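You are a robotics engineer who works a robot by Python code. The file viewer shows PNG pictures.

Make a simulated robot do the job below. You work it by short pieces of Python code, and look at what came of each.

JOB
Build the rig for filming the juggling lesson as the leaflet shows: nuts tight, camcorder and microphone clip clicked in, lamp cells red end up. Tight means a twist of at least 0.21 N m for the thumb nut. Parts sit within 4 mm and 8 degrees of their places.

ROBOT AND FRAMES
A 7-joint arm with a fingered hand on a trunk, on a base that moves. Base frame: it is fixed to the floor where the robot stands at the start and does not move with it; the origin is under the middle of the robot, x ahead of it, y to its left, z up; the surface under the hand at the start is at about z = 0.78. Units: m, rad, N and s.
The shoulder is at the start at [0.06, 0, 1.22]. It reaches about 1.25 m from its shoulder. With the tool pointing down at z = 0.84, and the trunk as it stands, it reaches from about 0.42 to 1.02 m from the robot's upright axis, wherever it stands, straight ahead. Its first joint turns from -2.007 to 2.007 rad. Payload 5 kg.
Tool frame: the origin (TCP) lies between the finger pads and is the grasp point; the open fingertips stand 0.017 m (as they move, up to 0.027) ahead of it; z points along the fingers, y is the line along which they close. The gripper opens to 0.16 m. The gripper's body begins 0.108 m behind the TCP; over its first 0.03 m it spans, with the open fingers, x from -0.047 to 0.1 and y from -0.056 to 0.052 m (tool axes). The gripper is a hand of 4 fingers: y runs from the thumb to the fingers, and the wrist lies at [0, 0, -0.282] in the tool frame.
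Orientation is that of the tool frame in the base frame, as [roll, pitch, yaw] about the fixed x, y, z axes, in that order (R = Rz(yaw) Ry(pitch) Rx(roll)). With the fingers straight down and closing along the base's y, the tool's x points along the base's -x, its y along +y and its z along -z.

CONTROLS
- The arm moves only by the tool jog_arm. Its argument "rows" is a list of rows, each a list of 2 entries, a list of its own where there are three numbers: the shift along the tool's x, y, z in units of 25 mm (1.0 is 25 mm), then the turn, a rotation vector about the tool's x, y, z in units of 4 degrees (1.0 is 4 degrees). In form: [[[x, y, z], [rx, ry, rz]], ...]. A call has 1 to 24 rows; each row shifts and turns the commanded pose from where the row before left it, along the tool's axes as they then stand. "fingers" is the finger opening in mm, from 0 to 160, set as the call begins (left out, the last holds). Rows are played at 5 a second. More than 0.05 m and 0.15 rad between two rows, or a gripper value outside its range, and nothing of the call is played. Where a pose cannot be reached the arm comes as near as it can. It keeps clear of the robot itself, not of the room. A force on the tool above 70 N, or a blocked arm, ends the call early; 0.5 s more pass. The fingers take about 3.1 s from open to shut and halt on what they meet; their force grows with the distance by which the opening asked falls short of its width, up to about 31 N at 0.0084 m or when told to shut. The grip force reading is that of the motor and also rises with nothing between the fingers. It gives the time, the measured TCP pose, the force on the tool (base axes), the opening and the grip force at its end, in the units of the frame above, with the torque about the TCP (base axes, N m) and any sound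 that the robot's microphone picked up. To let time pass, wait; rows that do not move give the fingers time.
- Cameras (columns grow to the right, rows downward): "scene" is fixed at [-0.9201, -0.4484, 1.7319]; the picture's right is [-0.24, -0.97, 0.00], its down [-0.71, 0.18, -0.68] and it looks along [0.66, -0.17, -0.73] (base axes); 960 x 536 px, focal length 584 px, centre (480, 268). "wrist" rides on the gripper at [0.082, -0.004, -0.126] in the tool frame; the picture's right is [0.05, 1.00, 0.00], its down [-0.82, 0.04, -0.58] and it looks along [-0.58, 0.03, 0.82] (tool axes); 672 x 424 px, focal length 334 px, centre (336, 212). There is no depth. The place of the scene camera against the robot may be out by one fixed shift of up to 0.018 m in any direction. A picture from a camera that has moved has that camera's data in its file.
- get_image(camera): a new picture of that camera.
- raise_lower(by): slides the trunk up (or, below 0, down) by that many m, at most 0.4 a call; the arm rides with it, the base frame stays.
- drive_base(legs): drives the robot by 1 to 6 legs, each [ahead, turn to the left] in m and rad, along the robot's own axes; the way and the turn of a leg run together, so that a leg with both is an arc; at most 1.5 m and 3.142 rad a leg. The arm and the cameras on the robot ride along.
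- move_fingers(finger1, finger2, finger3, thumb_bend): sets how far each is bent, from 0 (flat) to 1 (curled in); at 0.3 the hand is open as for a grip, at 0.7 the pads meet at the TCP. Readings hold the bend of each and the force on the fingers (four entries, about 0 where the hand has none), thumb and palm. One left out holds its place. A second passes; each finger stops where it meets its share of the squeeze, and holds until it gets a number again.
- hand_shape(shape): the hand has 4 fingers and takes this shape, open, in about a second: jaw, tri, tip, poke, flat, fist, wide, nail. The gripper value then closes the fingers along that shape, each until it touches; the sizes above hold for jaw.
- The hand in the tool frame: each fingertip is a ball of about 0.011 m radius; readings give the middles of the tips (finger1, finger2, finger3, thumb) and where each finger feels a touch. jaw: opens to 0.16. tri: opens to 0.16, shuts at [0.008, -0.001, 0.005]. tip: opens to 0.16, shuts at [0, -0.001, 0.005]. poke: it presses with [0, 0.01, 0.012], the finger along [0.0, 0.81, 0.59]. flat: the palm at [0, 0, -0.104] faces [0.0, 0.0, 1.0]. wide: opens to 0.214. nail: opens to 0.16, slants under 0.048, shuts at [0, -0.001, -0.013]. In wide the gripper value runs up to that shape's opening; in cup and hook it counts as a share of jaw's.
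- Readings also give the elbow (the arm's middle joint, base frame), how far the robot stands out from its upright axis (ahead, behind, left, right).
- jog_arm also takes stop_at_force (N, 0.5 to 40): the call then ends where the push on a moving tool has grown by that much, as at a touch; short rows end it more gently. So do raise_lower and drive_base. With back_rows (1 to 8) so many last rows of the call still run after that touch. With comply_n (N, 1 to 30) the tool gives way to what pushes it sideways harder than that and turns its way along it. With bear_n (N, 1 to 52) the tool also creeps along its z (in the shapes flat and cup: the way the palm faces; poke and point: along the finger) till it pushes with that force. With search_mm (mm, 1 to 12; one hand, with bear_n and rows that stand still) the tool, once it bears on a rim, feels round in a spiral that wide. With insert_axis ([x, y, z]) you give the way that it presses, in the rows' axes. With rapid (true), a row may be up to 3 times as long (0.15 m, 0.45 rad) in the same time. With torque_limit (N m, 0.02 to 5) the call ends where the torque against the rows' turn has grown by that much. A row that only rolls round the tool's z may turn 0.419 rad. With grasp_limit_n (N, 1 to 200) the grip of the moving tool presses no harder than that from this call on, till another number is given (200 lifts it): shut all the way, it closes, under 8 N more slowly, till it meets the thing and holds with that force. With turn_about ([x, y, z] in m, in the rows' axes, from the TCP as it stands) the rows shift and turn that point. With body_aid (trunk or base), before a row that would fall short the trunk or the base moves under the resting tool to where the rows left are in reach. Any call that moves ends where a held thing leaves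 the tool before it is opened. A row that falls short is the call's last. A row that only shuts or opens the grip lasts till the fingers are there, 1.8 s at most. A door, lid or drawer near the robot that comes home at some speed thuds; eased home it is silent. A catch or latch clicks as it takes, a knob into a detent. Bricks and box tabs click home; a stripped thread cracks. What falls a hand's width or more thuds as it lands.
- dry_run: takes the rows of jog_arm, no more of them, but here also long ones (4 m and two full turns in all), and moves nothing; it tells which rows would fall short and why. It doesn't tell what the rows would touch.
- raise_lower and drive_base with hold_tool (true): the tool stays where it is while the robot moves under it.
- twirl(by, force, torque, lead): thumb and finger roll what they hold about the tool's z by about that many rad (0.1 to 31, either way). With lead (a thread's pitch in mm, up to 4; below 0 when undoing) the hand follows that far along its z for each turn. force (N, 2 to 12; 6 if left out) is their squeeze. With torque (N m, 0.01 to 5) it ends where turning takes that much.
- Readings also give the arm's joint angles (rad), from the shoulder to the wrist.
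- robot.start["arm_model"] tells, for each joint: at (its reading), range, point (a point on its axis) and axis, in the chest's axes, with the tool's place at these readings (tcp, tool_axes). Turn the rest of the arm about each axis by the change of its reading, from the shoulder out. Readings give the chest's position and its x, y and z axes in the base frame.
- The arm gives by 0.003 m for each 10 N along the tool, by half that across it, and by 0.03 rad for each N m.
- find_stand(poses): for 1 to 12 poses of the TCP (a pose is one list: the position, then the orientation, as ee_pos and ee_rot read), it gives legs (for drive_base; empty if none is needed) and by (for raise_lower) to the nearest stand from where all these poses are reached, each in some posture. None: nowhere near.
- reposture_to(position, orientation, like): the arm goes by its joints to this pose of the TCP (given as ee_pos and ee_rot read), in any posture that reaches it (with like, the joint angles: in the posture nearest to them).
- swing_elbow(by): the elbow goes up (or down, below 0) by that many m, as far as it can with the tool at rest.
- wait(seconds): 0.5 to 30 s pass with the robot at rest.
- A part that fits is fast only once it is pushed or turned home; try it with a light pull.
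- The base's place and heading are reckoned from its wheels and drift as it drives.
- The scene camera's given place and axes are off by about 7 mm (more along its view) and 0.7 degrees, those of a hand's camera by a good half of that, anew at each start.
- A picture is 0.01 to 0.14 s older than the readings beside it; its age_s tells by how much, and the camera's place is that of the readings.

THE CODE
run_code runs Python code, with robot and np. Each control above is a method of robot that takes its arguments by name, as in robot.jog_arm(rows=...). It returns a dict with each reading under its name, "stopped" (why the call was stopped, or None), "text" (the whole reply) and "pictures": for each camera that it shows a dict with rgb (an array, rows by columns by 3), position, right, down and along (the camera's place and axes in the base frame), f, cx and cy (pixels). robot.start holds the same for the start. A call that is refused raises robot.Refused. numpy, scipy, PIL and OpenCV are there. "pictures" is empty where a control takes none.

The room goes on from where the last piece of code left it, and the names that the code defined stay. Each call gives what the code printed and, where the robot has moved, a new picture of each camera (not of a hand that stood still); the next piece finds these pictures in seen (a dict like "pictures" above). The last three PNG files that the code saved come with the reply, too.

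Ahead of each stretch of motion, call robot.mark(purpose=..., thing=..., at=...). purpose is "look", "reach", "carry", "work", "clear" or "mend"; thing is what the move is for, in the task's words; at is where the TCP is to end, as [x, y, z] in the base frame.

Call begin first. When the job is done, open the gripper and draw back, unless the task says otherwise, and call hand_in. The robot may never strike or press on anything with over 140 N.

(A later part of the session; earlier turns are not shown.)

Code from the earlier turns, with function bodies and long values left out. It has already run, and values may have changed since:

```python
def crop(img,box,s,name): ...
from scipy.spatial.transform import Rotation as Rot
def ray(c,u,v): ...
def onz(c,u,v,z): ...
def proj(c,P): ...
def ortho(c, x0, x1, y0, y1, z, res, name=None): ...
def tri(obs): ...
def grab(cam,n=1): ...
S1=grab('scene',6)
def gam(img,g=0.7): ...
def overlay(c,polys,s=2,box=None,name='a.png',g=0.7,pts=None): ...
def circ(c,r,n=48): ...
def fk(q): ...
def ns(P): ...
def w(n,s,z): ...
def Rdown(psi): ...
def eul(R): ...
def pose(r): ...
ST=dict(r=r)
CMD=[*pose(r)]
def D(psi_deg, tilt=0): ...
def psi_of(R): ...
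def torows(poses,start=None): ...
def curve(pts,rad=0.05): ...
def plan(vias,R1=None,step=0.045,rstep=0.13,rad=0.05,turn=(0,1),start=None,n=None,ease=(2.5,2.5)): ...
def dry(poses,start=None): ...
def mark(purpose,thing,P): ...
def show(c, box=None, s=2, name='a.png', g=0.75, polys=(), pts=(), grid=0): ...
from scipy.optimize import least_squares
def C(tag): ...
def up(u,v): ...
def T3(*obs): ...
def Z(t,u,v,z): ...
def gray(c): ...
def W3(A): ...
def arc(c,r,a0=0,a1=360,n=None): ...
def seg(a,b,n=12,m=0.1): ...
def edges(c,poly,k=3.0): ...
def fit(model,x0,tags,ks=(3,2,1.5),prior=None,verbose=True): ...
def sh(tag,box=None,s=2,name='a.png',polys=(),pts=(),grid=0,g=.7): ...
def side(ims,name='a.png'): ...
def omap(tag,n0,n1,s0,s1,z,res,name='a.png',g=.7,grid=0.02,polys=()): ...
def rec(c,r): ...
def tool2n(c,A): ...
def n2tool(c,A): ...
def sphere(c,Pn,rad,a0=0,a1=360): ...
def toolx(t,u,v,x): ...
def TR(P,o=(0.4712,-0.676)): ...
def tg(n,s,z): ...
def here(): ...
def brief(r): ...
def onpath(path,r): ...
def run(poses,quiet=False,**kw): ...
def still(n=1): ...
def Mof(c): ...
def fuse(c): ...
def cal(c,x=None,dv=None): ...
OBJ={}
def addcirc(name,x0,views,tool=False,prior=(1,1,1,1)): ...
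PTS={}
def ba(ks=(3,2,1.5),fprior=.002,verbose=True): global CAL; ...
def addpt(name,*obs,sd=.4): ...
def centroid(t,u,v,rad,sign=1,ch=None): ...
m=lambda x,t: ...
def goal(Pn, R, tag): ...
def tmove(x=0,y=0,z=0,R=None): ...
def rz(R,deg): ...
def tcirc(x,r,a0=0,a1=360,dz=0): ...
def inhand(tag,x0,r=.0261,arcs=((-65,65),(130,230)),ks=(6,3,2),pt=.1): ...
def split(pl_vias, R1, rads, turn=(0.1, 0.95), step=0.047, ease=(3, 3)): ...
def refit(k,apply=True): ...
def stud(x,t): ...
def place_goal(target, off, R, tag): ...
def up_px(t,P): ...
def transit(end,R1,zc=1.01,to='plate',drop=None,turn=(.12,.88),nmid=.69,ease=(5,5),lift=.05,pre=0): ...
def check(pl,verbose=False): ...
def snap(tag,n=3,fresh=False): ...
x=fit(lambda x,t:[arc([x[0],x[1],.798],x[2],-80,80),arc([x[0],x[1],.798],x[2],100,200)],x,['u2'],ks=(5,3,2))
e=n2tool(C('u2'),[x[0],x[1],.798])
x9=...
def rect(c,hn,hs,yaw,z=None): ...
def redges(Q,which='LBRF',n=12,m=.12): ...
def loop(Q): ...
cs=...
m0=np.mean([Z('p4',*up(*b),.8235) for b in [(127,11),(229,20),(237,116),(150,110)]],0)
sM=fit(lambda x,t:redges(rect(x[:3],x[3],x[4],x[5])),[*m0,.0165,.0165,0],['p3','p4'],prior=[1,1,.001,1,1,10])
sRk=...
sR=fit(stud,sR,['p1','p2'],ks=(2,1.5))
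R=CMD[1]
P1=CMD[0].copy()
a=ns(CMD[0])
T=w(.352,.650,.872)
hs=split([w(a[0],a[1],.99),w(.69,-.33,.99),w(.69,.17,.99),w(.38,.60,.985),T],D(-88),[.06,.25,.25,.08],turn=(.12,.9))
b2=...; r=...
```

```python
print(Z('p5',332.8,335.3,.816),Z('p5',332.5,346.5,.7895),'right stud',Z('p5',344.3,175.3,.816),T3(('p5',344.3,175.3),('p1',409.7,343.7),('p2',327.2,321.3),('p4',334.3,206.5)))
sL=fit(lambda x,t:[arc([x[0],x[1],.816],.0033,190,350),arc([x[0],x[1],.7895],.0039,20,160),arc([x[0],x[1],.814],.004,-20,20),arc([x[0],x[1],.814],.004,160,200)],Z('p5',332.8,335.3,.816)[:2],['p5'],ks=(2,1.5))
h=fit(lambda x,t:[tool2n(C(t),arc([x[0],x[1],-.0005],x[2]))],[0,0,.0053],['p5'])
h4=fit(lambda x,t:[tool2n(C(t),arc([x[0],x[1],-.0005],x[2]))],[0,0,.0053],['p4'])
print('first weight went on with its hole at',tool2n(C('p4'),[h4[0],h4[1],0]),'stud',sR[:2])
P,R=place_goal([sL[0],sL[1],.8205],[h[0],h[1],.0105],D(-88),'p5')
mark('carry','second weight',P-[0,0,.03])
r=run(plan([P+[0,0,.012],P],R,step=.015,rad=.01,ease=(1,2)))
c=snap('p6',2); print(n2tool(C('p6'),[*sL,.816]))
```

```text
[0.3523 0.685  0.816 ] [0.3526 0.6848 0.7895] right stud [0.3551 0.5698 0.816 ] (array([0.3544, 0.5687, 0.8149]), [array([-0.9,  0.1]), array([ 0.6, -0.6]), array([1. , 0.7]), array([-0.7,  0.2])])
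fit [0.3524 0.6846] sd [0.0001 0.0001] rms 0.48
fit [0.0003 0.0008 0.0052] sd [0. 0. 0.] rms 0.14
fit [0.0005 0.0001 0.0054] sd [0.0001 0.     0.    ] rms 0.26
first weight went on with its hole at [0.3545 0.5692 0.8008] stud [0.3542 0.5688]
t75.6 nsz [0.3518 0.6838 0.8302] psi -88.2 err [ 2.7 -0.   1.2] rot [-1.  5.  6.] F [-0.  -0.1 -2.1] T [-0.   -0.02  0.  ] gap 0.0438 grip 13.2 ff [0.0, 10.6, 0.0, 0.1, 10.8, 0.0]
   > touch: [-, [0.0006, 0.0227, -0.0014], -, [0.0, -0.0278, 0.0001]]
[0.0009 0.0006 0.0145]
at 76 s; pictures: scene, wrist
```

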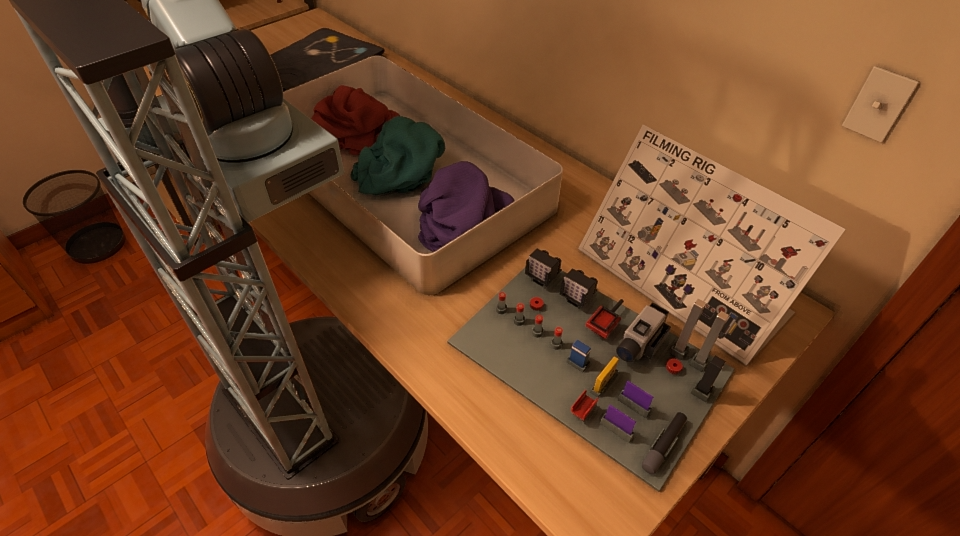

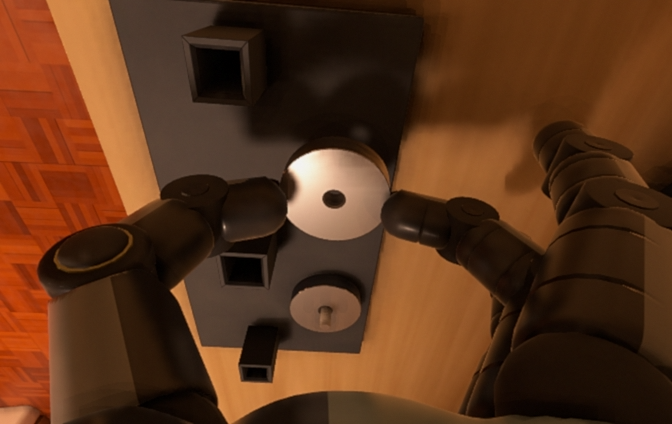

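```python
print(ST['r']['fingertips'])
b2=inhand('p6',[0,-.001,0,0,.05],pt=.3,ks=(6,3,2))
h=fit(lambda x,t:[tool2n(C(t),tcirc([x[0],x[1],b2[2],b2[3],b2[4]],x[2]))],[0,-.001,.0053],['p6'],ks=(5,3,2))
side([sh(t,(255,165,415,300),3.6,None,g=.55,polys=[tool2n(C('p6'),tcirc(b2,.026))] if t=='p6' else []) for t in ('p5','p6')])
```

```text
[[0.0306, 0.0949, 0.0045], [0.0003, 0.0281, -0.0117], [-0.0309, 0.095, 0.0049], [0.0002, -0.0355, -0.0122]]
fit [-0.0016 -0.0013  0.0026 -0.062   0.0439] sd [0.0004 0.0001 0.0007 0.0071 0.0104] rms 0.19
fit [-0.0018 -0.0011  0.0054] sd [0. 0. 0.] rms 0.09
at 76 s; pictures: a.png
```

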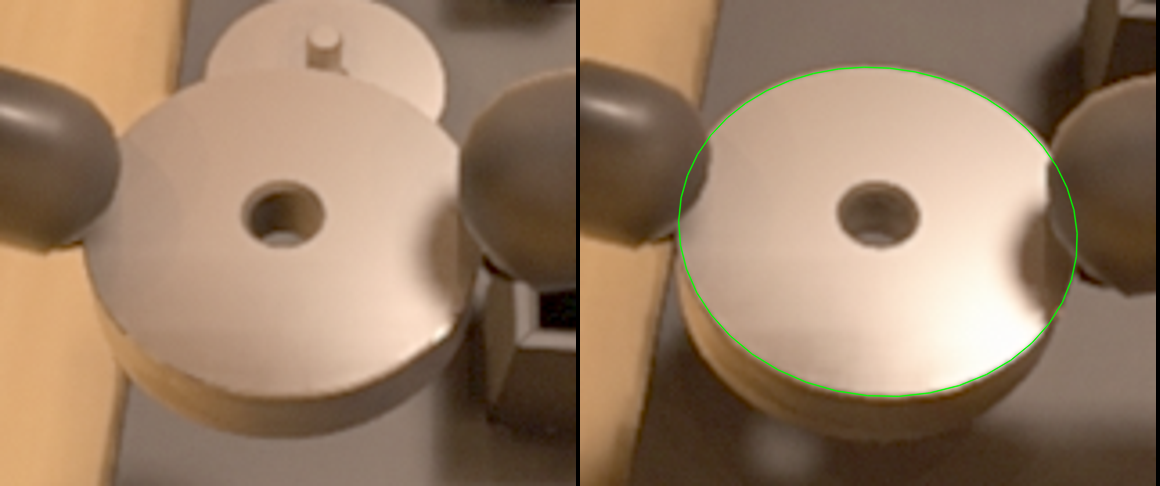

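```python
P=tmove(x=.0015,y=.0011); R=CMD[1]
r=run([(P,R)]+[(P-[0,0,d],R) for d in (.002,.005,.008,.012,.018,.023,.027,.030)],stop_at_force=3.5)
c=snap('p7',2); sh('p7',(220,140,500,330),3,g=.5);
```

```text
t77.2 nsz [0.3521 0.6861 0.8258] psi -88.2 err [ 2.   0.7 -0. ] rot [-1.  5.  6.] F [-0.1  0.2 -2.8] T [ 0.01 -0.02 -0.03] gap 0.0438 grip 13.2 ff [0.0, 10.3, 0.0, 0.1, 10.4, 0.0]
   > touch: [-, [-0.0016, 0.0228, -0.0021], -, [-0.0001, -0.0272, -0.0001]]
   > stopped in row 5: the force on the tool changed by as much as was asked; the commanded pose now lies on the row's line, as far along as the tool got
at 77 s; pictures: scene, wrist, a.png
```

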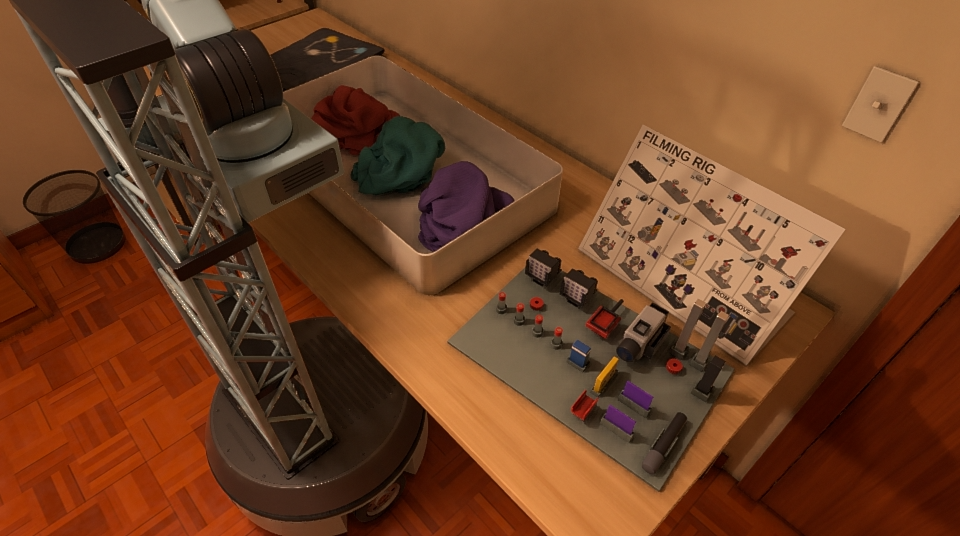

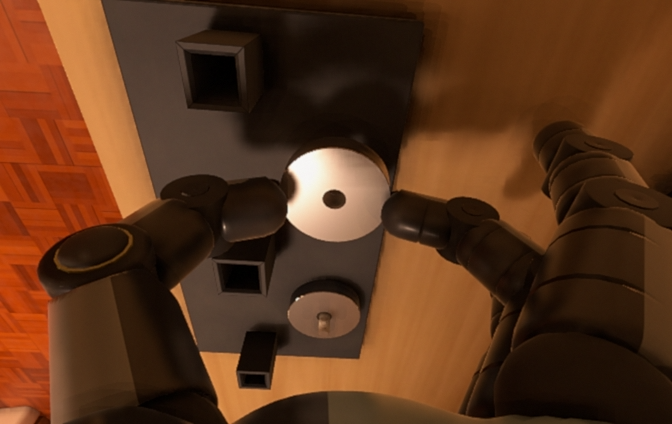

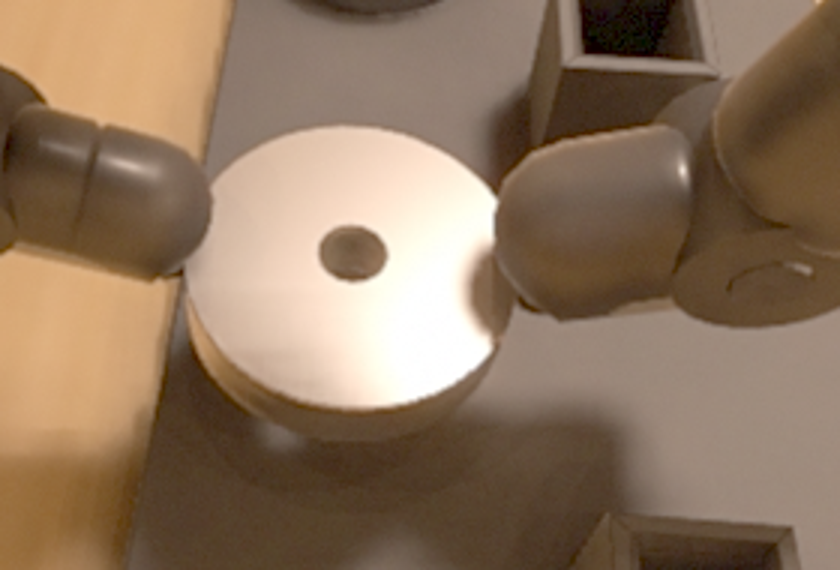

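```python
P=CMD[0].copy(); R=CMD[1]
r=run([(P-[0,0,d],R) for d in (.002,.005,.01,.016,.021,.024,.026)],stop_at_force=4.5)
c=snap('p8',2); sh('p8',(220,140,500,330),3,g=.5);
```

```text
t78.9 nsz [0.3518 0.686  0.8005] psi -88.2 err [1.7 0.6 0.7] rot [-1.  5.  6.] F [ 0.1 -0.9  1.2] T [-0.03  0.01  0.06] gap 0.0382 grip 12.5 ff [0.0, 10.6, 0.0, 0.0, 10.8, 0.0]
   > touch: [-, [-0.0012, 0.0251, -0.0008], -, [0.0001, -0.026, -0.0008]]
at 79 s; pictures: scene, wrist, a.png
```

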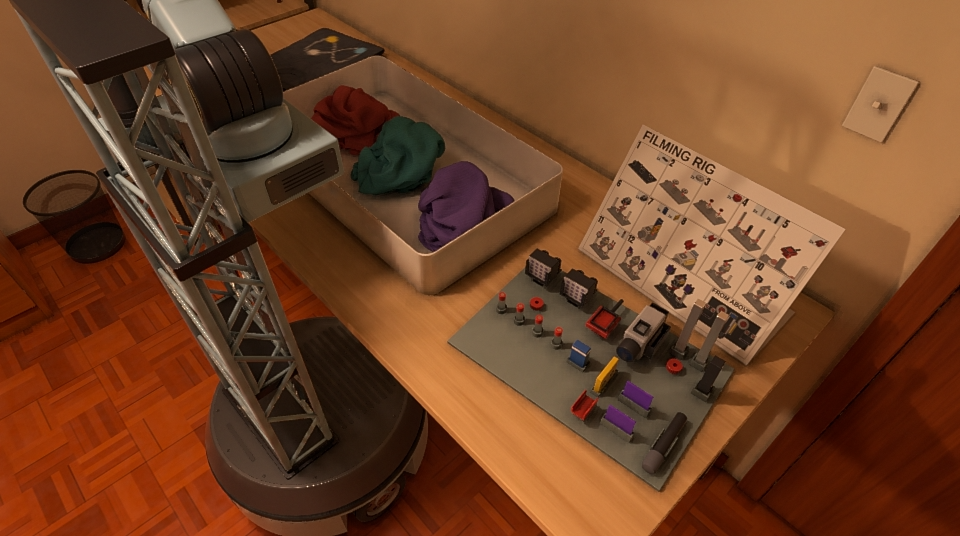

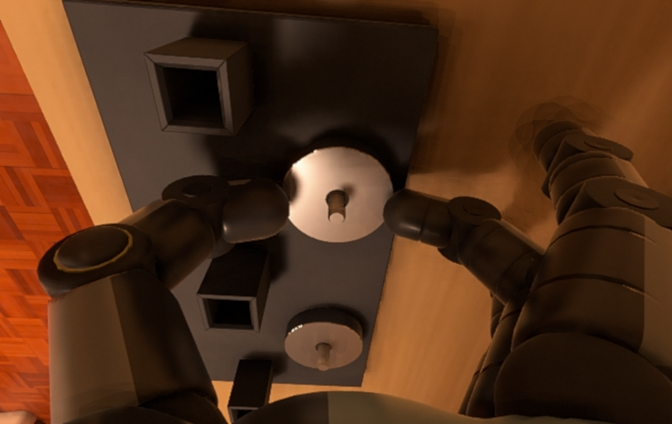

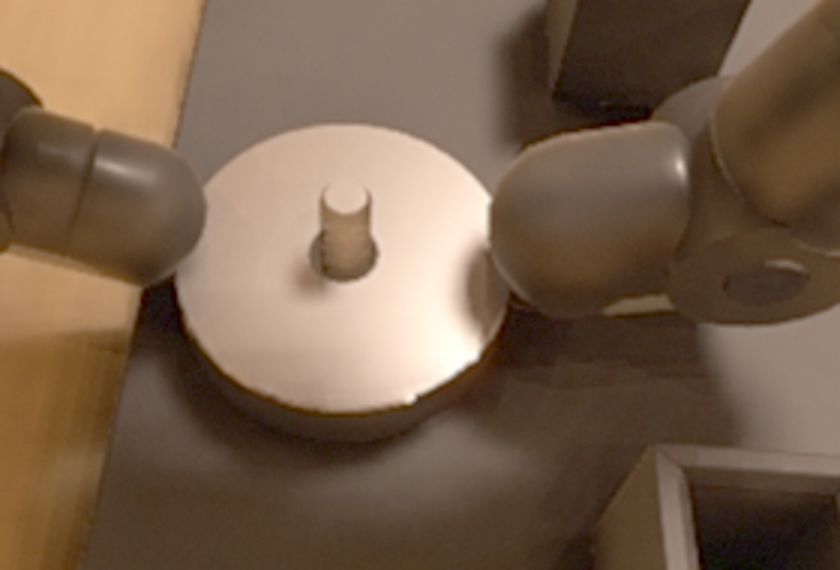

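```python
pairs=[(PTS['nut1']['x'],(440+435/4.5-.5,235+301/4.5-.5)),(PTS['nut2']['x'],(440+1056/4.5-.5,235+584/4.5-.5)),(OBJ['d1']['x'][:3],(440+152/4.5-.5,235+441/4.5-.5)),(OBJ['d2']['x'][:3],(440+509/4.5-.5,235+634/4.5-.5)),
 (PTS['cell4']['x'],(440+534/4.5-.5,235+425/4.5-.5)),(PTS['cell3']['x'],(440+446/4.5-.5,235+371/4.5-.5)),(PTS['trayc']['x'],(440+34/4.5-.5,235+482/4.5-.5)),(Z('t1',621.3,376.6,.787),(440+988/4.5-.5,235+1146/4.5-.5)),(PTS['leaf']['x'],(440+624/4.5-.5,235+63/4.5-.5)),
 ([.3057,.5179,.8232],(120+348/4.5-.5,522/4.5-.5)),([.3542,.5688,.815],(120+397/4.5-.5,472/4.5-.5)),([.3524,.6846,.815],(120+320/4.5-.5,398/4.5-.5)),([.302,.735,.8232],(120+203/4.5-.5,378/4.5-.5))]
def scam(g,c=None):
    c=c or S1; M=Mof(c)@Rot.from_rotvec(g[:3]).as_matrix(); d=dict(c); d.update(position=c['position']+g[3:6],right=M[:,0],down=M[:,1],along=M[:,2],cx=479.5,cy=267.5); return d
s=least_squares(lambda g:np.r_[np.concatenate([(proj(scam(g),W3(P))-uv)/.5 for P,uv in pairs]),g[:3]/.03,g[3:]/.03],np.zeros(6)); GS=s.x; print(GS,np.round(s.fun[:-6].reshape(-1,2)*.5,1).tolist())
SC=scam(GS)
def SZ(u,v,z): return ns(onz(SC,u,v,z))
for z in (.90,.91,.92,.93): print(z,'scene rim',SZ(440,247,z),SZ(550,180,z),'| wrist p1 rim',Z('p1',300,56,z),Z('p1',375,61,z),'scene far rim',SZ(265,100,z),SZ(355,61,z), '| u0',Z('u0',640,89,z))
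```

```text
[-0.0013 -0.0212 -0.0319  0.0147 -0.0324 -0.0193] [[-0.3, 0.2], [1.0, 0.3], [-0.6, 0.8], [0.0, 0.7], [0.2, 0.3], [0.4, 0.2], [0.1, -0.9], [-0.0, -0.9], [-1.0, -0.3], [-0.1, -0.1], [-0.4, -0.4], [-0.2, -0.3], [0.9, 0.4]]
0.9 scene rim [ 0.4566 -0.3672  0.9   ] [ 0.7691 -0.3597  0.9   ] | wrist p1 rim [0.4774 0.3438 0.9   ] [0.4065 0.3414 0.9   ] scene far rim [0.4402 0.3415 0.9   ] [0.7261 0.3662 0.9   ] | u0 [ 0.4496 -0.3655  0.9   ]
0.91 scene rim [ 0.4508 -0.3753  0.91  ] [ 0.7595 -0.3679  0.91  ] | wrist p1 rim [0.473  0.3607 0.91  ] [0.4061 0.3584 0.91  ] scene far rim [0.4346 0.3247 0.91  ] [0.717 0.349 0.91 ] | u0 [ 0.454  -0.3861  0.91  ]
0.92 scene rim [ 0.4451 -0.3834  0.92  ] [ 0.7499 -0.3761  0.92  ] | wrist p1 rim [0.4686 0.3776 0.92  ] [0.4058 0.3754 0.92  ] scene far rim [0.4291 0.3079 0.92  ] [0.708  0.3319 0.92  ] | u0 [ 0.4584 -0.4068  0.92  ]
0.93 scene rim [ 0.4393 -0.3915  0.93  ] [ 0.7403 -0.3843  0.93  ] | wrist p1 rim [0.4641 0.3945 0.93  ] [0.4054 0.3925 0.93  ] scene far rim [0.4235 0.2911 0.93  ] [0.6989 0.3148 0.93  ] | u0 [ 0.4629 -0.4274  0.93  ]
at 79 s; pictures: none, as the robot has not moved
```

```python
f=refit(9)
mark('clear','second weight',CMD[0]+[0,0,.025])
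r=run([(CMD[0]+[0,0,d],CMD[1]) for d in (0,.002,.008,.018,.028)],fingers=58)
n1=PTS['nut1']['x']; T=w(n1[0],n1[1],.85)
pl=transit(T,D(9.6),zc=.99,to='tray',drop=.07,lift=.02,turn=(.05,.8))
if check(pl) and len(pl)<=24:
    mark('reach','first thumb nut',T)
    r=run(pl,rapid=True,fingers=40); print(r['joint angles'],r['fingertips'])
    c=snap('n0'); sh('n0',(200,130,480,340),3.6,grid=20)
```

```text
G rot [ 2.1618 -0.999  -2.4523] shift [2.6057 1.3674 1.368 ]
[[ 0.5 -0.3 -1.1 -4.9  2.8  2.7]
 [-4.  -0.2 -2.1 -0.1 -0.6 -0.7]
 [-0.3  1.  -1.  -0.3 -0.4  0.6]
 [ 1.1  0.8  0.2 -1.5  3.   3.2]
 [ 0.9 -0.2  1.4 -1.5  3.   3.2]
 [ 1.1 -0.4  0.7 -1.5  3.   3.2]]
t81.4 nsz [0.3534 0.6867 0.8274] psi -88.1 err [ 0.7 -0.1 -1.8] rot [-0.  5.  2.] F [-0.  -0.1 -0.2] T [ 0.    0.01 -0.05] gap 0.0575 grip 0.1 ff [0.1, 0.1, 0.0, 0.1, 0.0, 0.1]
t87.5 nsz [ 0.563  -0.5337  0.8461] psi 9.5 err [-2.6  0.9 -3.9] rot [-2.  3.  2.] F [-0.1  0.  -1. ] T [-0.03 -0.03 -0.01] gap 0.0397 grip 0.1 ff [0.1, 0.0, 0.0, 0.0, 0.0, 0.0]
[1.051, 0.752, 0.07, 2.101, -0.166, 0.295, -2.532] [[0.0292, 0.1254, -0.0149], [0.0001, 0.0298, -0.0114], [-0.03, 0.1253, -0.0146], [0.0001, -0.0324, -0.0132]]
at 88 s; pictures: scene, wrist, a.png
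```

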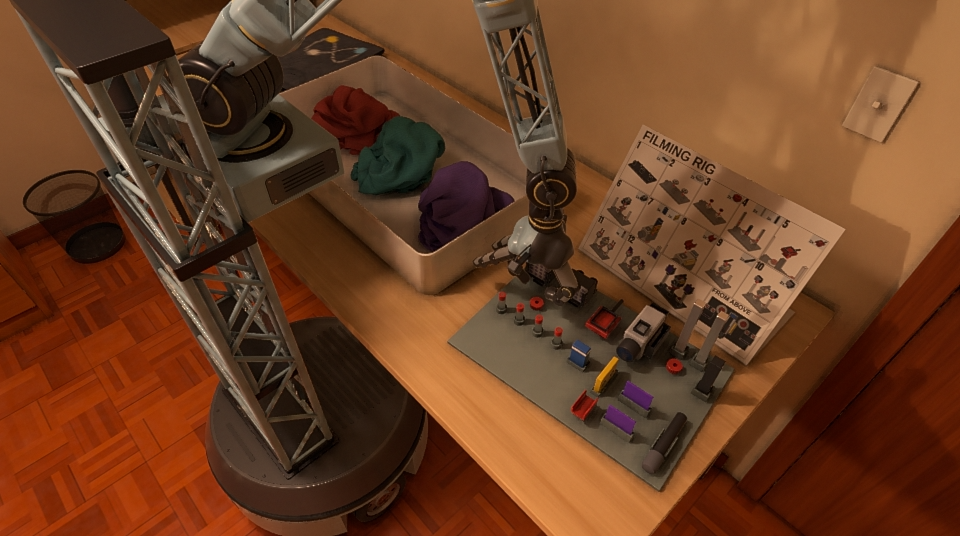

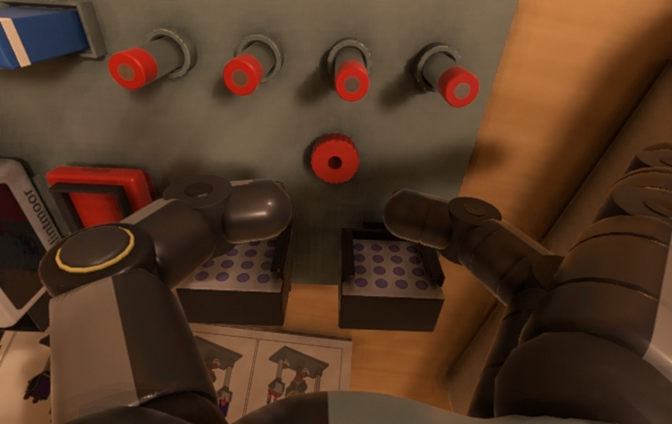

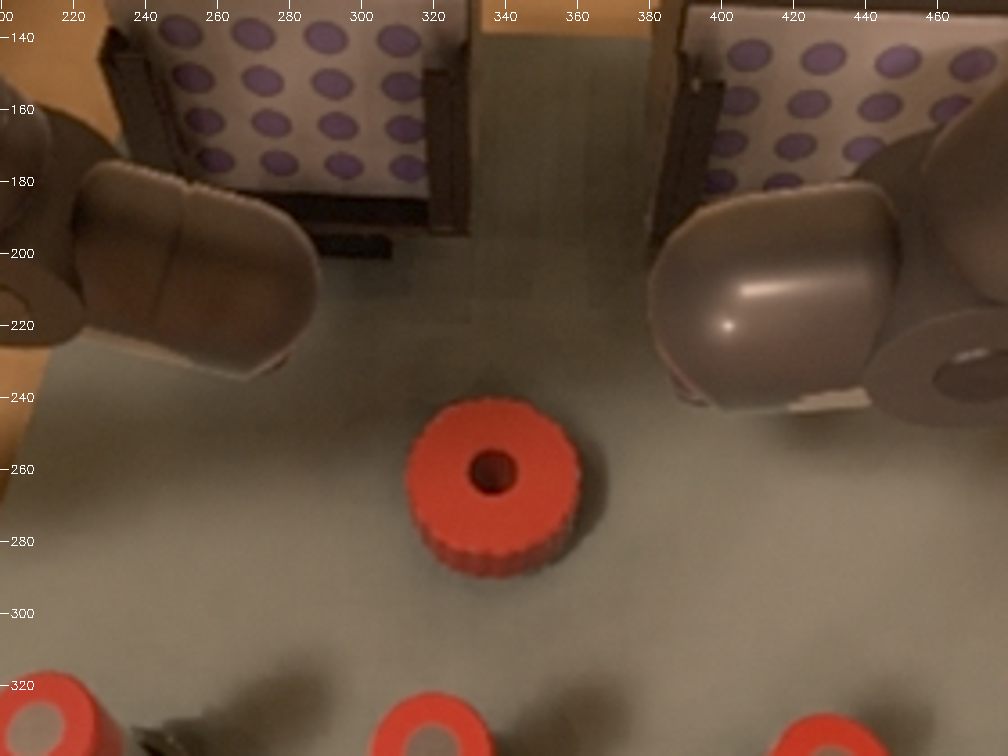

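```python
addpt('nut1',*PTS['nut1']['obs'],centroid('n0',336.5,260.5,10,-1,(1,0,0)),centroid('t5',223.5,104.5,7,-1,(1,0,0)),sd=.3); print(PTS['nut1']['x'],T3(*PTS['nut1']['obs'])[1])
nz=PTS['nut1']['x'][2]
x=fit(lambda x,t:[arc([x[0],x[1],nz],x[2],-100,100),arc([x[0],x[1],nz],x[3]),arc([x[0],x[1],x[4]],x[2],150,230)],[*PTS['nut1']['x'][:2],.014,.0038,.788],['n0'],ks=(4,2,1.5))
NUT=x
cells=[]
for (u,v) in [(212.5,332),(319.5,338.5),(428.5,347),(545,352.5)]:
    cells.append(Z(*centroid('n0',u,v,11),.837)); print(cells[-1])
print(PTS['cell3']['x'],PTS['cell4']['x'])
sh('n0',([*x[:2],.795],36),8,polys=[arc([x[0],x[1],nz],x[2]),arc([x[0],x[1],nz],x[3]),arc([x[0],x[1],x[4]],x[2],110,270)]);
```

```text
[ 0.566  -0.5342  0.8011] [array([-0. ,  0.5]), array([0.2, 0. ]), array([-0.4, -0.8]), array([0.1, 0.1])]
fit [ 0.5664 -0.5339  0.0137  0.004   0.7904] sd [0.0001 0.     0.0001 0.     0.0004] rms 0.24
[ 0.5059 -0.495   0.837 ]
[ 0.5136 -0.5389  0.837 ]
[ 0.5214 -0.5827  0.837 ]
[ 0.5292 -0.6265  0.837 ]
[ 0.5216 -0.5843  0.836 ] [ 0.5283 -0.6286  0.8374]
at 88 s; pictures: a.png
```

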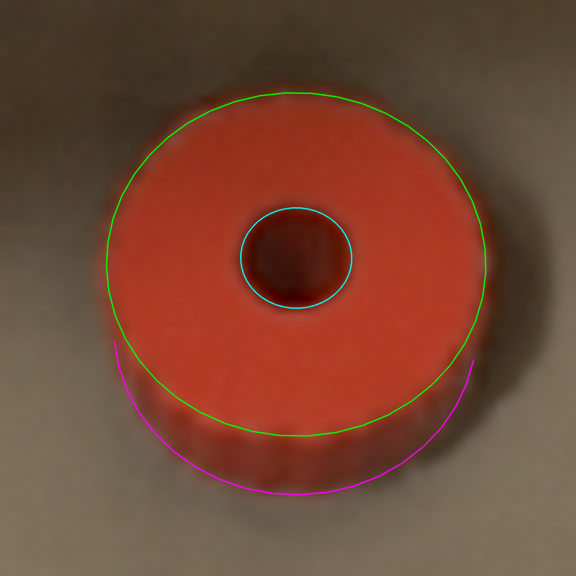

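```python
P,R=place_goal([NUT[0],NUT[1],.797],[0,-.0005,0],D(9.6),'n0')
mark('reach','first thumb nut',P-[0,0,.008])
r=run(plan([P],R,step=.02,ease=(1,2)),fingers=37)
c=snap('n1',2); x=fit(lambda x,t:[arc([x[0],x[1],nz],x[2],-70,90),arc([x[0],x[1],nz],.004)],[*NUT[:2],.0137],['n1'],ks=(5,3,2)); e=n2tool(C('n1'),[x[0],x[1],nz]); print(e)
P=tmove(x=e[0],y=e[1]+.0005)
r=run([(P-[0,0,dd],R) for dd in (.002,.005,.008,.010)],stop_at_force=3); print(r['fingertips'])
c=snap('n2',2); x=fit(lambda x,t:[arc([x[0],x[1],nz],x[2],-70,90),arc([x[0],x[1],nz],.004)],x,['n2'],ks=(5,3,2)); e=n2tool(C('n2'),[x[0],x[1],nz]); print(e)
if abs(e[0])<.0015:
    r=run(still(4),fingers=0,grasp_limit_n=6); print(r['fingertips'])
c=snap('n3',2); sh('n3',(240,150,440,280),4);
```

```text
t88.8 nsz [ 0.5666 -0.5342  0.7984] psi 9.5 err [-2.7  0.1 -2.6] rot [-1.  4.  2.] F [0.4 0.1 0.4] T [-0.01  0.02 -0.01] gap 0.0374 grip 0.1 ff [0.0, 0.0, 0.1, 0.0, 0.0, 0.0]
fit [ 0.5666 -0.5347  0.0137] sd [0.0001 0.     0.0001] rms 0.25
[-0.0004  0.     -0.0031]
t90.0 nsz [ 0.5672 -0.535   0.7894] psi 9.5 err [-2.4 -1.3 -1.6] rot [-1.  2.  2.] F [ 1.  -0.1  0.5] T [0.01 0.   0.  ] gap 0.0374 grip 0.0 ff [0.0, 0.0, 0.1, 0.0, 0.0, 0.0]
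[[0.0307, 0.1227, -0.0132], [0.0, 0.0291, -0.0115], [-0.03, 0.1253, -0.0146], [0.0001, -0.0309, -0.0143]]
fit [ 0.5663 -0.5349  0.0135] sd [0.0001 0.     0.0001] rms 0.20
[ 0.001  -0.0001 -0.012 ]
t91.7 nsz [ 0.5672 -0.5349  0.7894] psi 9.5 err [-2.4 -1.1 -1.6] rot [-1.  2.  2.] F [-0.4  0.2  0.7] T [ 0.04 -0.    0.02] gap 0.0234 grip 5.8 ff [0.6, 5.1, 0.0, 0.1, 5.2, 0.0]
   > mean force: [-0.04, 0.14, 0.06]
   > touch: [[0.0304, 0.1064, 0.0099], [0.0014, 0.0131, -0.0121], -, [0.0012, -0.0149, -0.0142]]
[[0.0296, 0.1075, -0.0002], [-0.0007, 0.021, -0.0121], [-0.0301, 0.1063, -0.0007], [0.0003, -0.0257, -0.0137]]
at 92 s; pictures: scene, wrist, a.png
```

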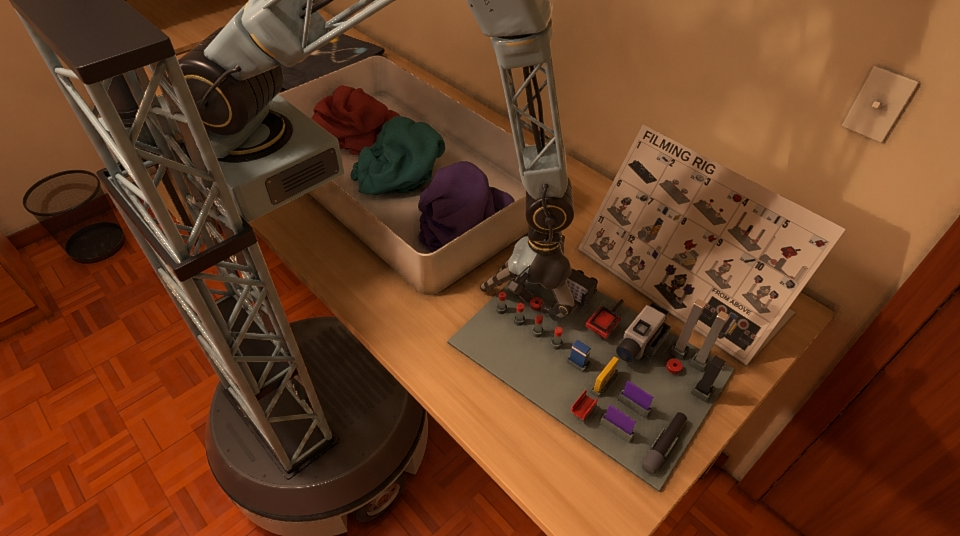

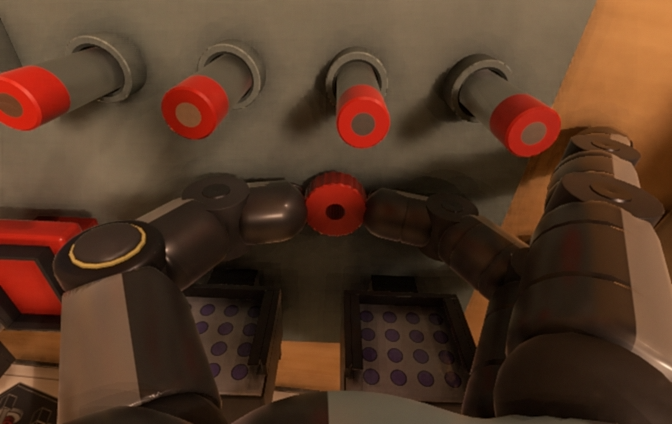

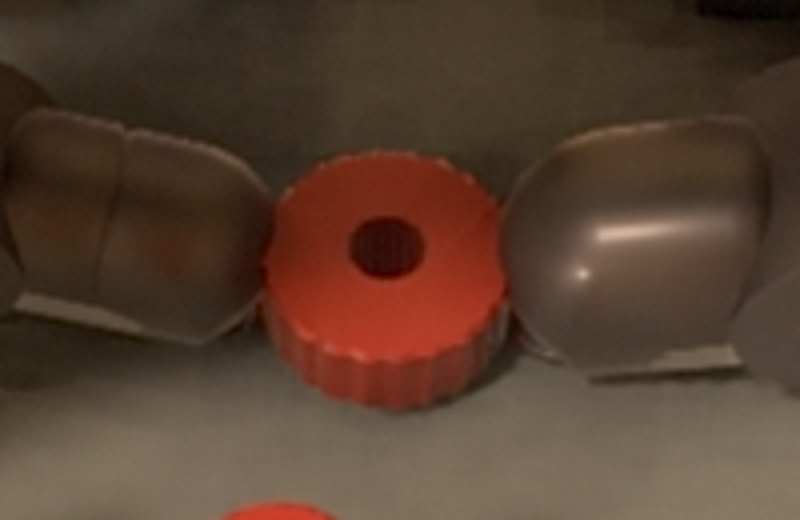

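```python
R=CMD[1]; P1=CMD[0].copy(); T=w(sR[0],sR[1]-.012,.862)
mark('carry','first thumb nut',T)
r=run([(P1+[0,0,d],R) for d in (.002,.007,.015,.026,.04,.055)]); print(r['fingertips'])
c=snap('n4',2)
def nutfit(tag,x0,pt=.1): return fit(lambda x,t:[tool2n(C(t),tcirc(x,.0137,*a)) for a in ((-50,50),(130,230))]+[tool2n(C(t),tcirc(x,.004)),tool2n(C(t),tcirc(x,.0137,-50,50,.0107))],x0,[tag],ks=(4,2,1.5),prior=[.01,.01,.003,pt,pt])
nb=nutfit('n3',[0,-.001,-.012,0,0]); nb=nutfit('n4',nb)
if r['finger_gap']>.022 and not r['stopped']:
    pl=transit(T,D(-88),zc=.98,drop=.06,lift=.02,turn=(.1,.85),ease=(5,6))
    if check(pl) and len(pl)<=24:
        r=run(pl,rapid=True); print(r['joint angles'])
        c=snap('n5'); nb=nutfit('n5',nb); sh('n5',(240,150,440,350),4,g=.55,polys=[tool2n(C('n5'),tcirc(nb,.0137)),arc([*sR[:2],.8155],.0033)])
```

```text
t93.3 nsz [ 0.5667 -0.5346  0.8448] psi 9.5 err [-2.9 -0.9 -1.2] rot [-1.  2.  2.] F [-0.8 -0.4 -0.6] T [-0.04  0.03 -0.01] gap 0.0228 grip 6.3 ff [0.0, 5.3, 0.0, 0.0, 5.4, 0.0]
   > touch: [-, [0.0029, 0.0127, -0.0126], -, [0.0014, -0.015, -0.0139]]
[[0.0296, 0.1062, 0.0003], [-0.0007, 0.021, -0.0121], [-0.0299, 0.099, 0.0022], [0.0003, -0.0257, -0.0137]]
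fit [ 0.0016 -0.0007 -0.0123  0.0195 -0.0156] sd [0.0003 0.     0.0004 0.0135 0.0086] rms 0.36
fit [ 0.0017 -0.0004 -0.0122 -0.0179 -0.0181] sd [0.0003 0.     0.0004 0.0139 0.009 ] rms 0.29
t99.6 nsz [0.3507 0.5587 0.8609] psi -87.8 err [-3.4  1.8 -1.1] rot [ 2.  1. -4.] F [0. 0. 0.] T [-0.02  0.02 -0.03] gap 0.0228 grip 5.7 ff [0.1, 4.9, 0.0, 0.0, 4.9, 0.0]
   > touch: [-, [0.0011, 0.013, -0.0119], -, [0.0007, -0.0153, -0.0142]]
[-1.403, 0.831, -0.061, 1.806, 0.098, 0.506, 1.285]
fit [-0.0002 -0.     -0.0098 -0.0121  0.0064] sd [0.0003 0.     0.0004 0.0158 0.0095] rms 0.36
at 100 s; pictures: scene, wrist, a.png
```

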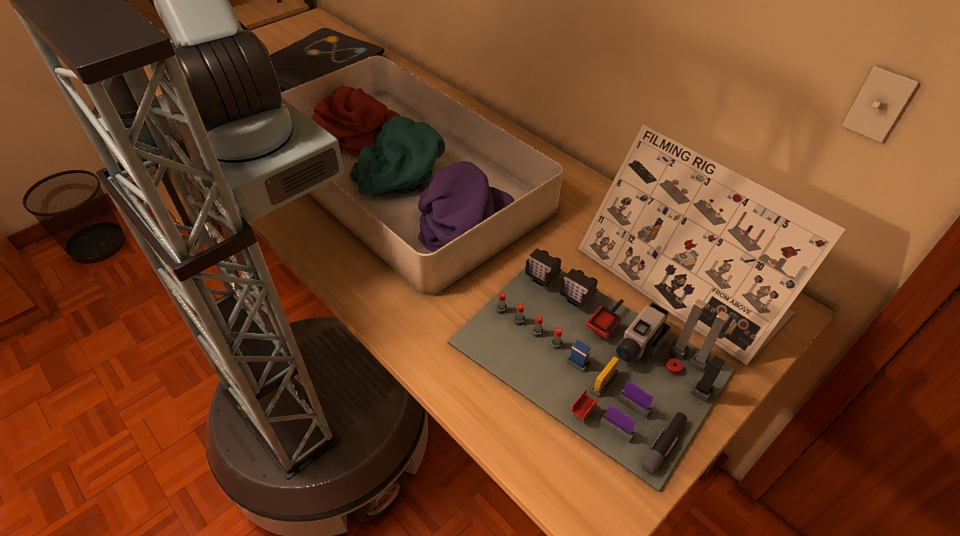

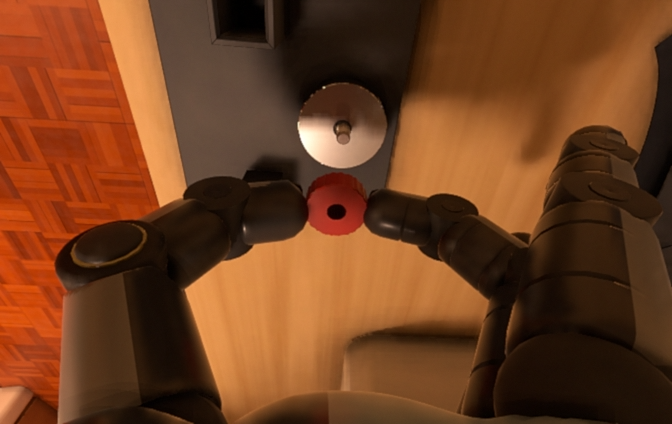

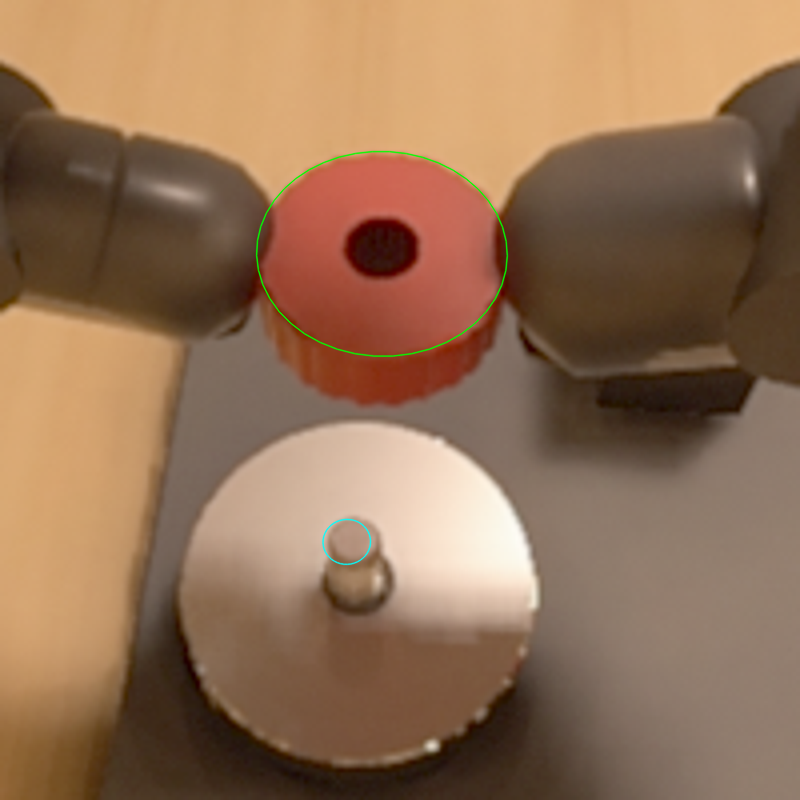

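```python
def hole(tag,z,x0=(0,0),r0=.004): return fit(lambda x,t:[tool2n(C(t),arc([x[0],x[1],z],x[2]))],[*x0,r0],[tag],ks=(4,2,1.5))
h=hole('n5',-.012,(.0015,0))
st=fit(lambda x,t:[arc([x[0],x[1],.8155],x[2]),arc([x[0],x[1],.8003],x[3],20,160)],[sR[0]-.0007,sR[1],.0035,.0053],['n5'],ks=(2,1.5))
P,R=place_goal([st[0],st[1],.8215],[h[0],h[1],.0025],D(-88),'n5')
mark('carry','first thumb nut',P-[0,0,.008])
r=run(plan([P+[0,0,.008],P],R,step=.015,rad=.01,ease=(1,2)))
c=snap('n6',2); h=hole('n6',-.012,h[:2])
dk=fit(lambda x,t:[arc([x[0],x[1],.8003],x[2],20,160)],[st[0],st[1],.026],['n6'],ks=(4,2),prior=[1,1,.0001])
dk5=fit(lambda x,t:[arc([x[0],x[1],.8003],x[2],20,160)],[st[0],st[1],.026],['n5'],ks=(4,2),prior=[1,1,.0001])
print('stud in tool',n2tool(C('n6'),[st[0],st[1],.8155]),n2tool(C('n6'),[st[0]+dk[0]-dk5[0],st[1]+dk[1]-dk5[1],.8155]))
sh('n6',(260,160,420,300),4,g=.55,polys=[arc([*st[:2],.8003],.0053),arc([*dk[:2],.8003],dk[2])]);
```

```text
fit [ 0.0013 -0.0001  0.004 ] sd [0. 0. 0.] rms 0.08
fit [0.3531 0.5682 0.0033 0.0056] sd [0.0001 0.0001 0.0001 0.0001] rms 0.51
t100.7 nsz [0.355  0.5669 0.8233] psi -88.2 err [-1.7  0.9 -1.3] rot [ 4.  3. -0.] F [0.  0.  0.4] T [-0.01  0.03  0.01] gap 0.0228 grip 5.8 ff [0.1, 5.0, 0.1, 0.0, 4.9, 0.1]
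   > touch: [-, [0.0003, 0.0129, -0.012], -, [0.001, -0.0145, -0.0139]]
fit [ 0.0013 -0.0001  0.004 ] sd [0. 0. 0.] rms 0.08
fit [0.3545 0.569  0.0262] sd [0.0001 0.0003 0.0002] rms 0.31
fit [0.3529 0.5689 0.026 ] sd [0.0001 0.0002 0.0001] rms 0.35
stud in tool [ 0.002  -0.0024  0.0079] [ 0.0021 -0.0008  0.0079]
at 101 s; pictures: scene, wrist, a.png
```

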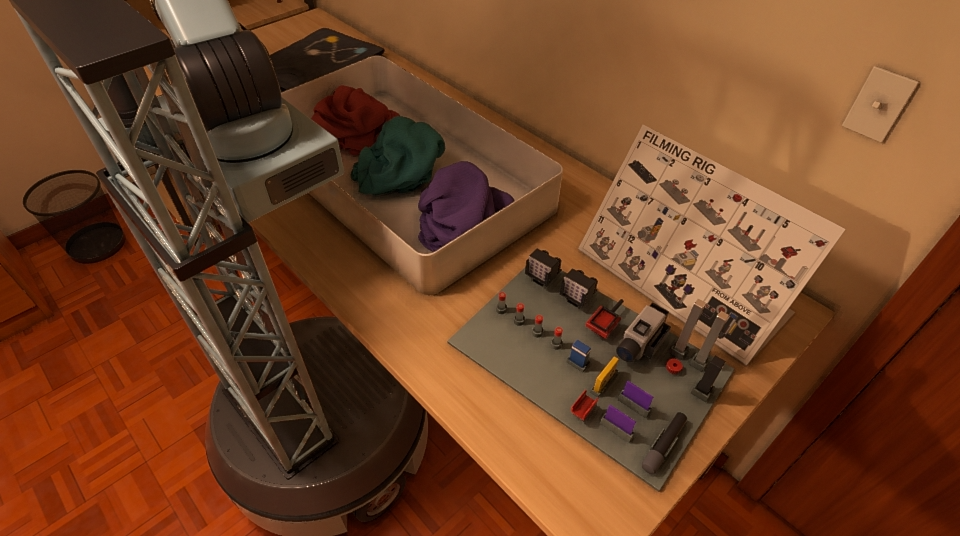

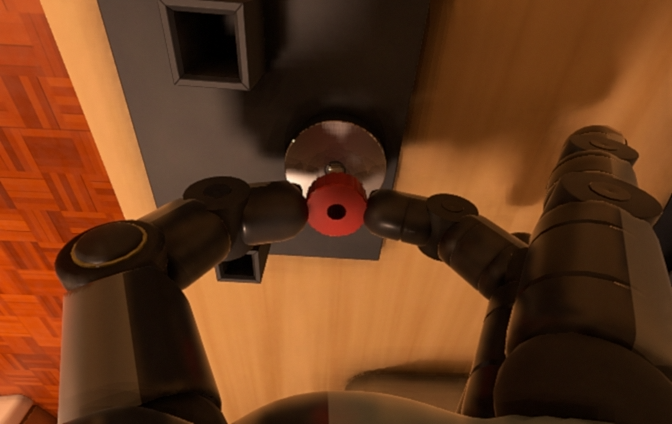

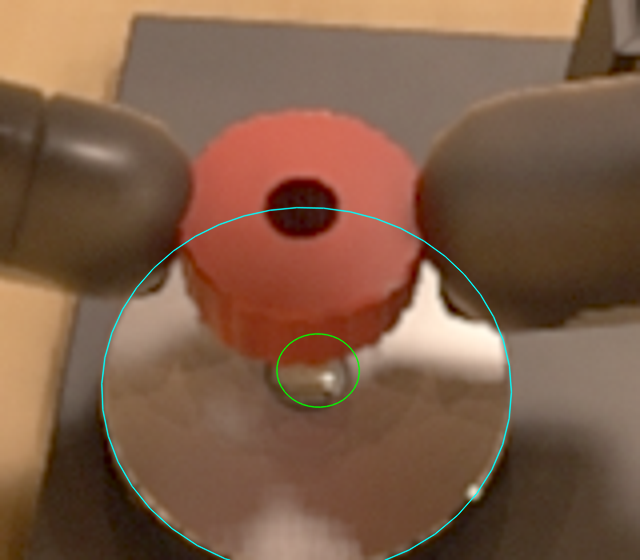

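```python
P=tmove(x=.0006,y=-.0007); R=CMD[1]
r=run([(P-[0,0,d],R) for d in (.001,.003,.005,.007,.009,.011,.013,.015,.017,.019,.021)],stop_at_force=2.5)
c=snap('n7',2); nb=nutfit('n7',[.0013,0,-.012,0,0]); sh('n7',(260,160,420,300),4,g=.55);
```

```text
t103.0 nsz [0.355  0.5673 0.8101] psi -88.2 err [-1.   0.7 -0. ] rot [ 4.  3. -0.] F [ 0.   0.2 -0.7] T [-0.02 -0.02  0.  ] gap 0.0224 grip 5.9 ff [0.0, 5.0, 0.0, 0.0, 5.6, 0.0]
   > touch: [-, [0.0022, 0.0131, -0.0121], -, [0.0021, -0.0157, -0.0138]]
   > stopped in row 9: the force on the tool changed by as much as was asked; the commanded pose now lies on the row's line, as far along as the tool got
fit [ 0.0019 -0.0004 -0.0118 -0.0048 -0.0045] sd [0.0002 0.     0.0004 0.0128 0.0084] rms 0.31
at 103 s; pictures: scene, wrist, a.png
```

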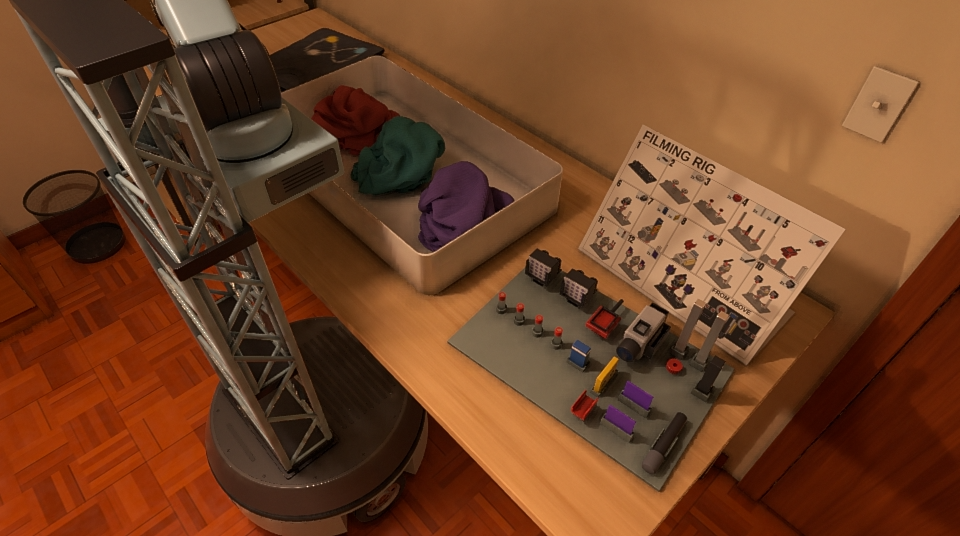

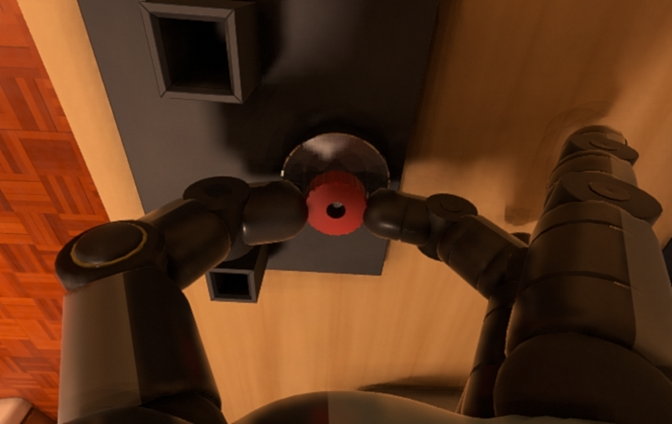

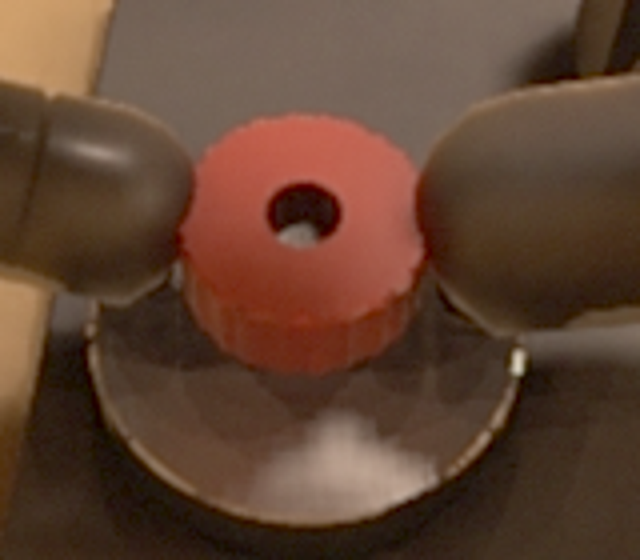

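```python
mark('work','first thumb nut',CMD[0]-[0,0,.007])
r=run(still(5),bear_n=2)
c=snap('n8',2); nb=nutfit('n8',nb)
```

```text
t104.1 nsz [0.3551 0.5672 0.8096] psi -88.2 err [-0.9  0.7 -0.5] rot [ 4.  3. -0.] F [-1.3  0.6  1.8] T [ 0.01 -0.04 -0.01] gap 0.0232 grip 6.4 ff [0.1, 5.4, 0.0, 0.0, 6.4, 0.1]
   > mean force: [-0.28, 1.99, 1.14]
   > touch: [-, [0.0021, 0.0125, -0.0119], -, [0.0023, -0.0152, -0.0136]]
fit [ 0.002  -0.0004 -0.0123  0.0035 -0.0109] sd [0.0002 0.     0.0004 0.0128 0.0083] rms 0.28
at 104 s; pictures: scene, wrist
```

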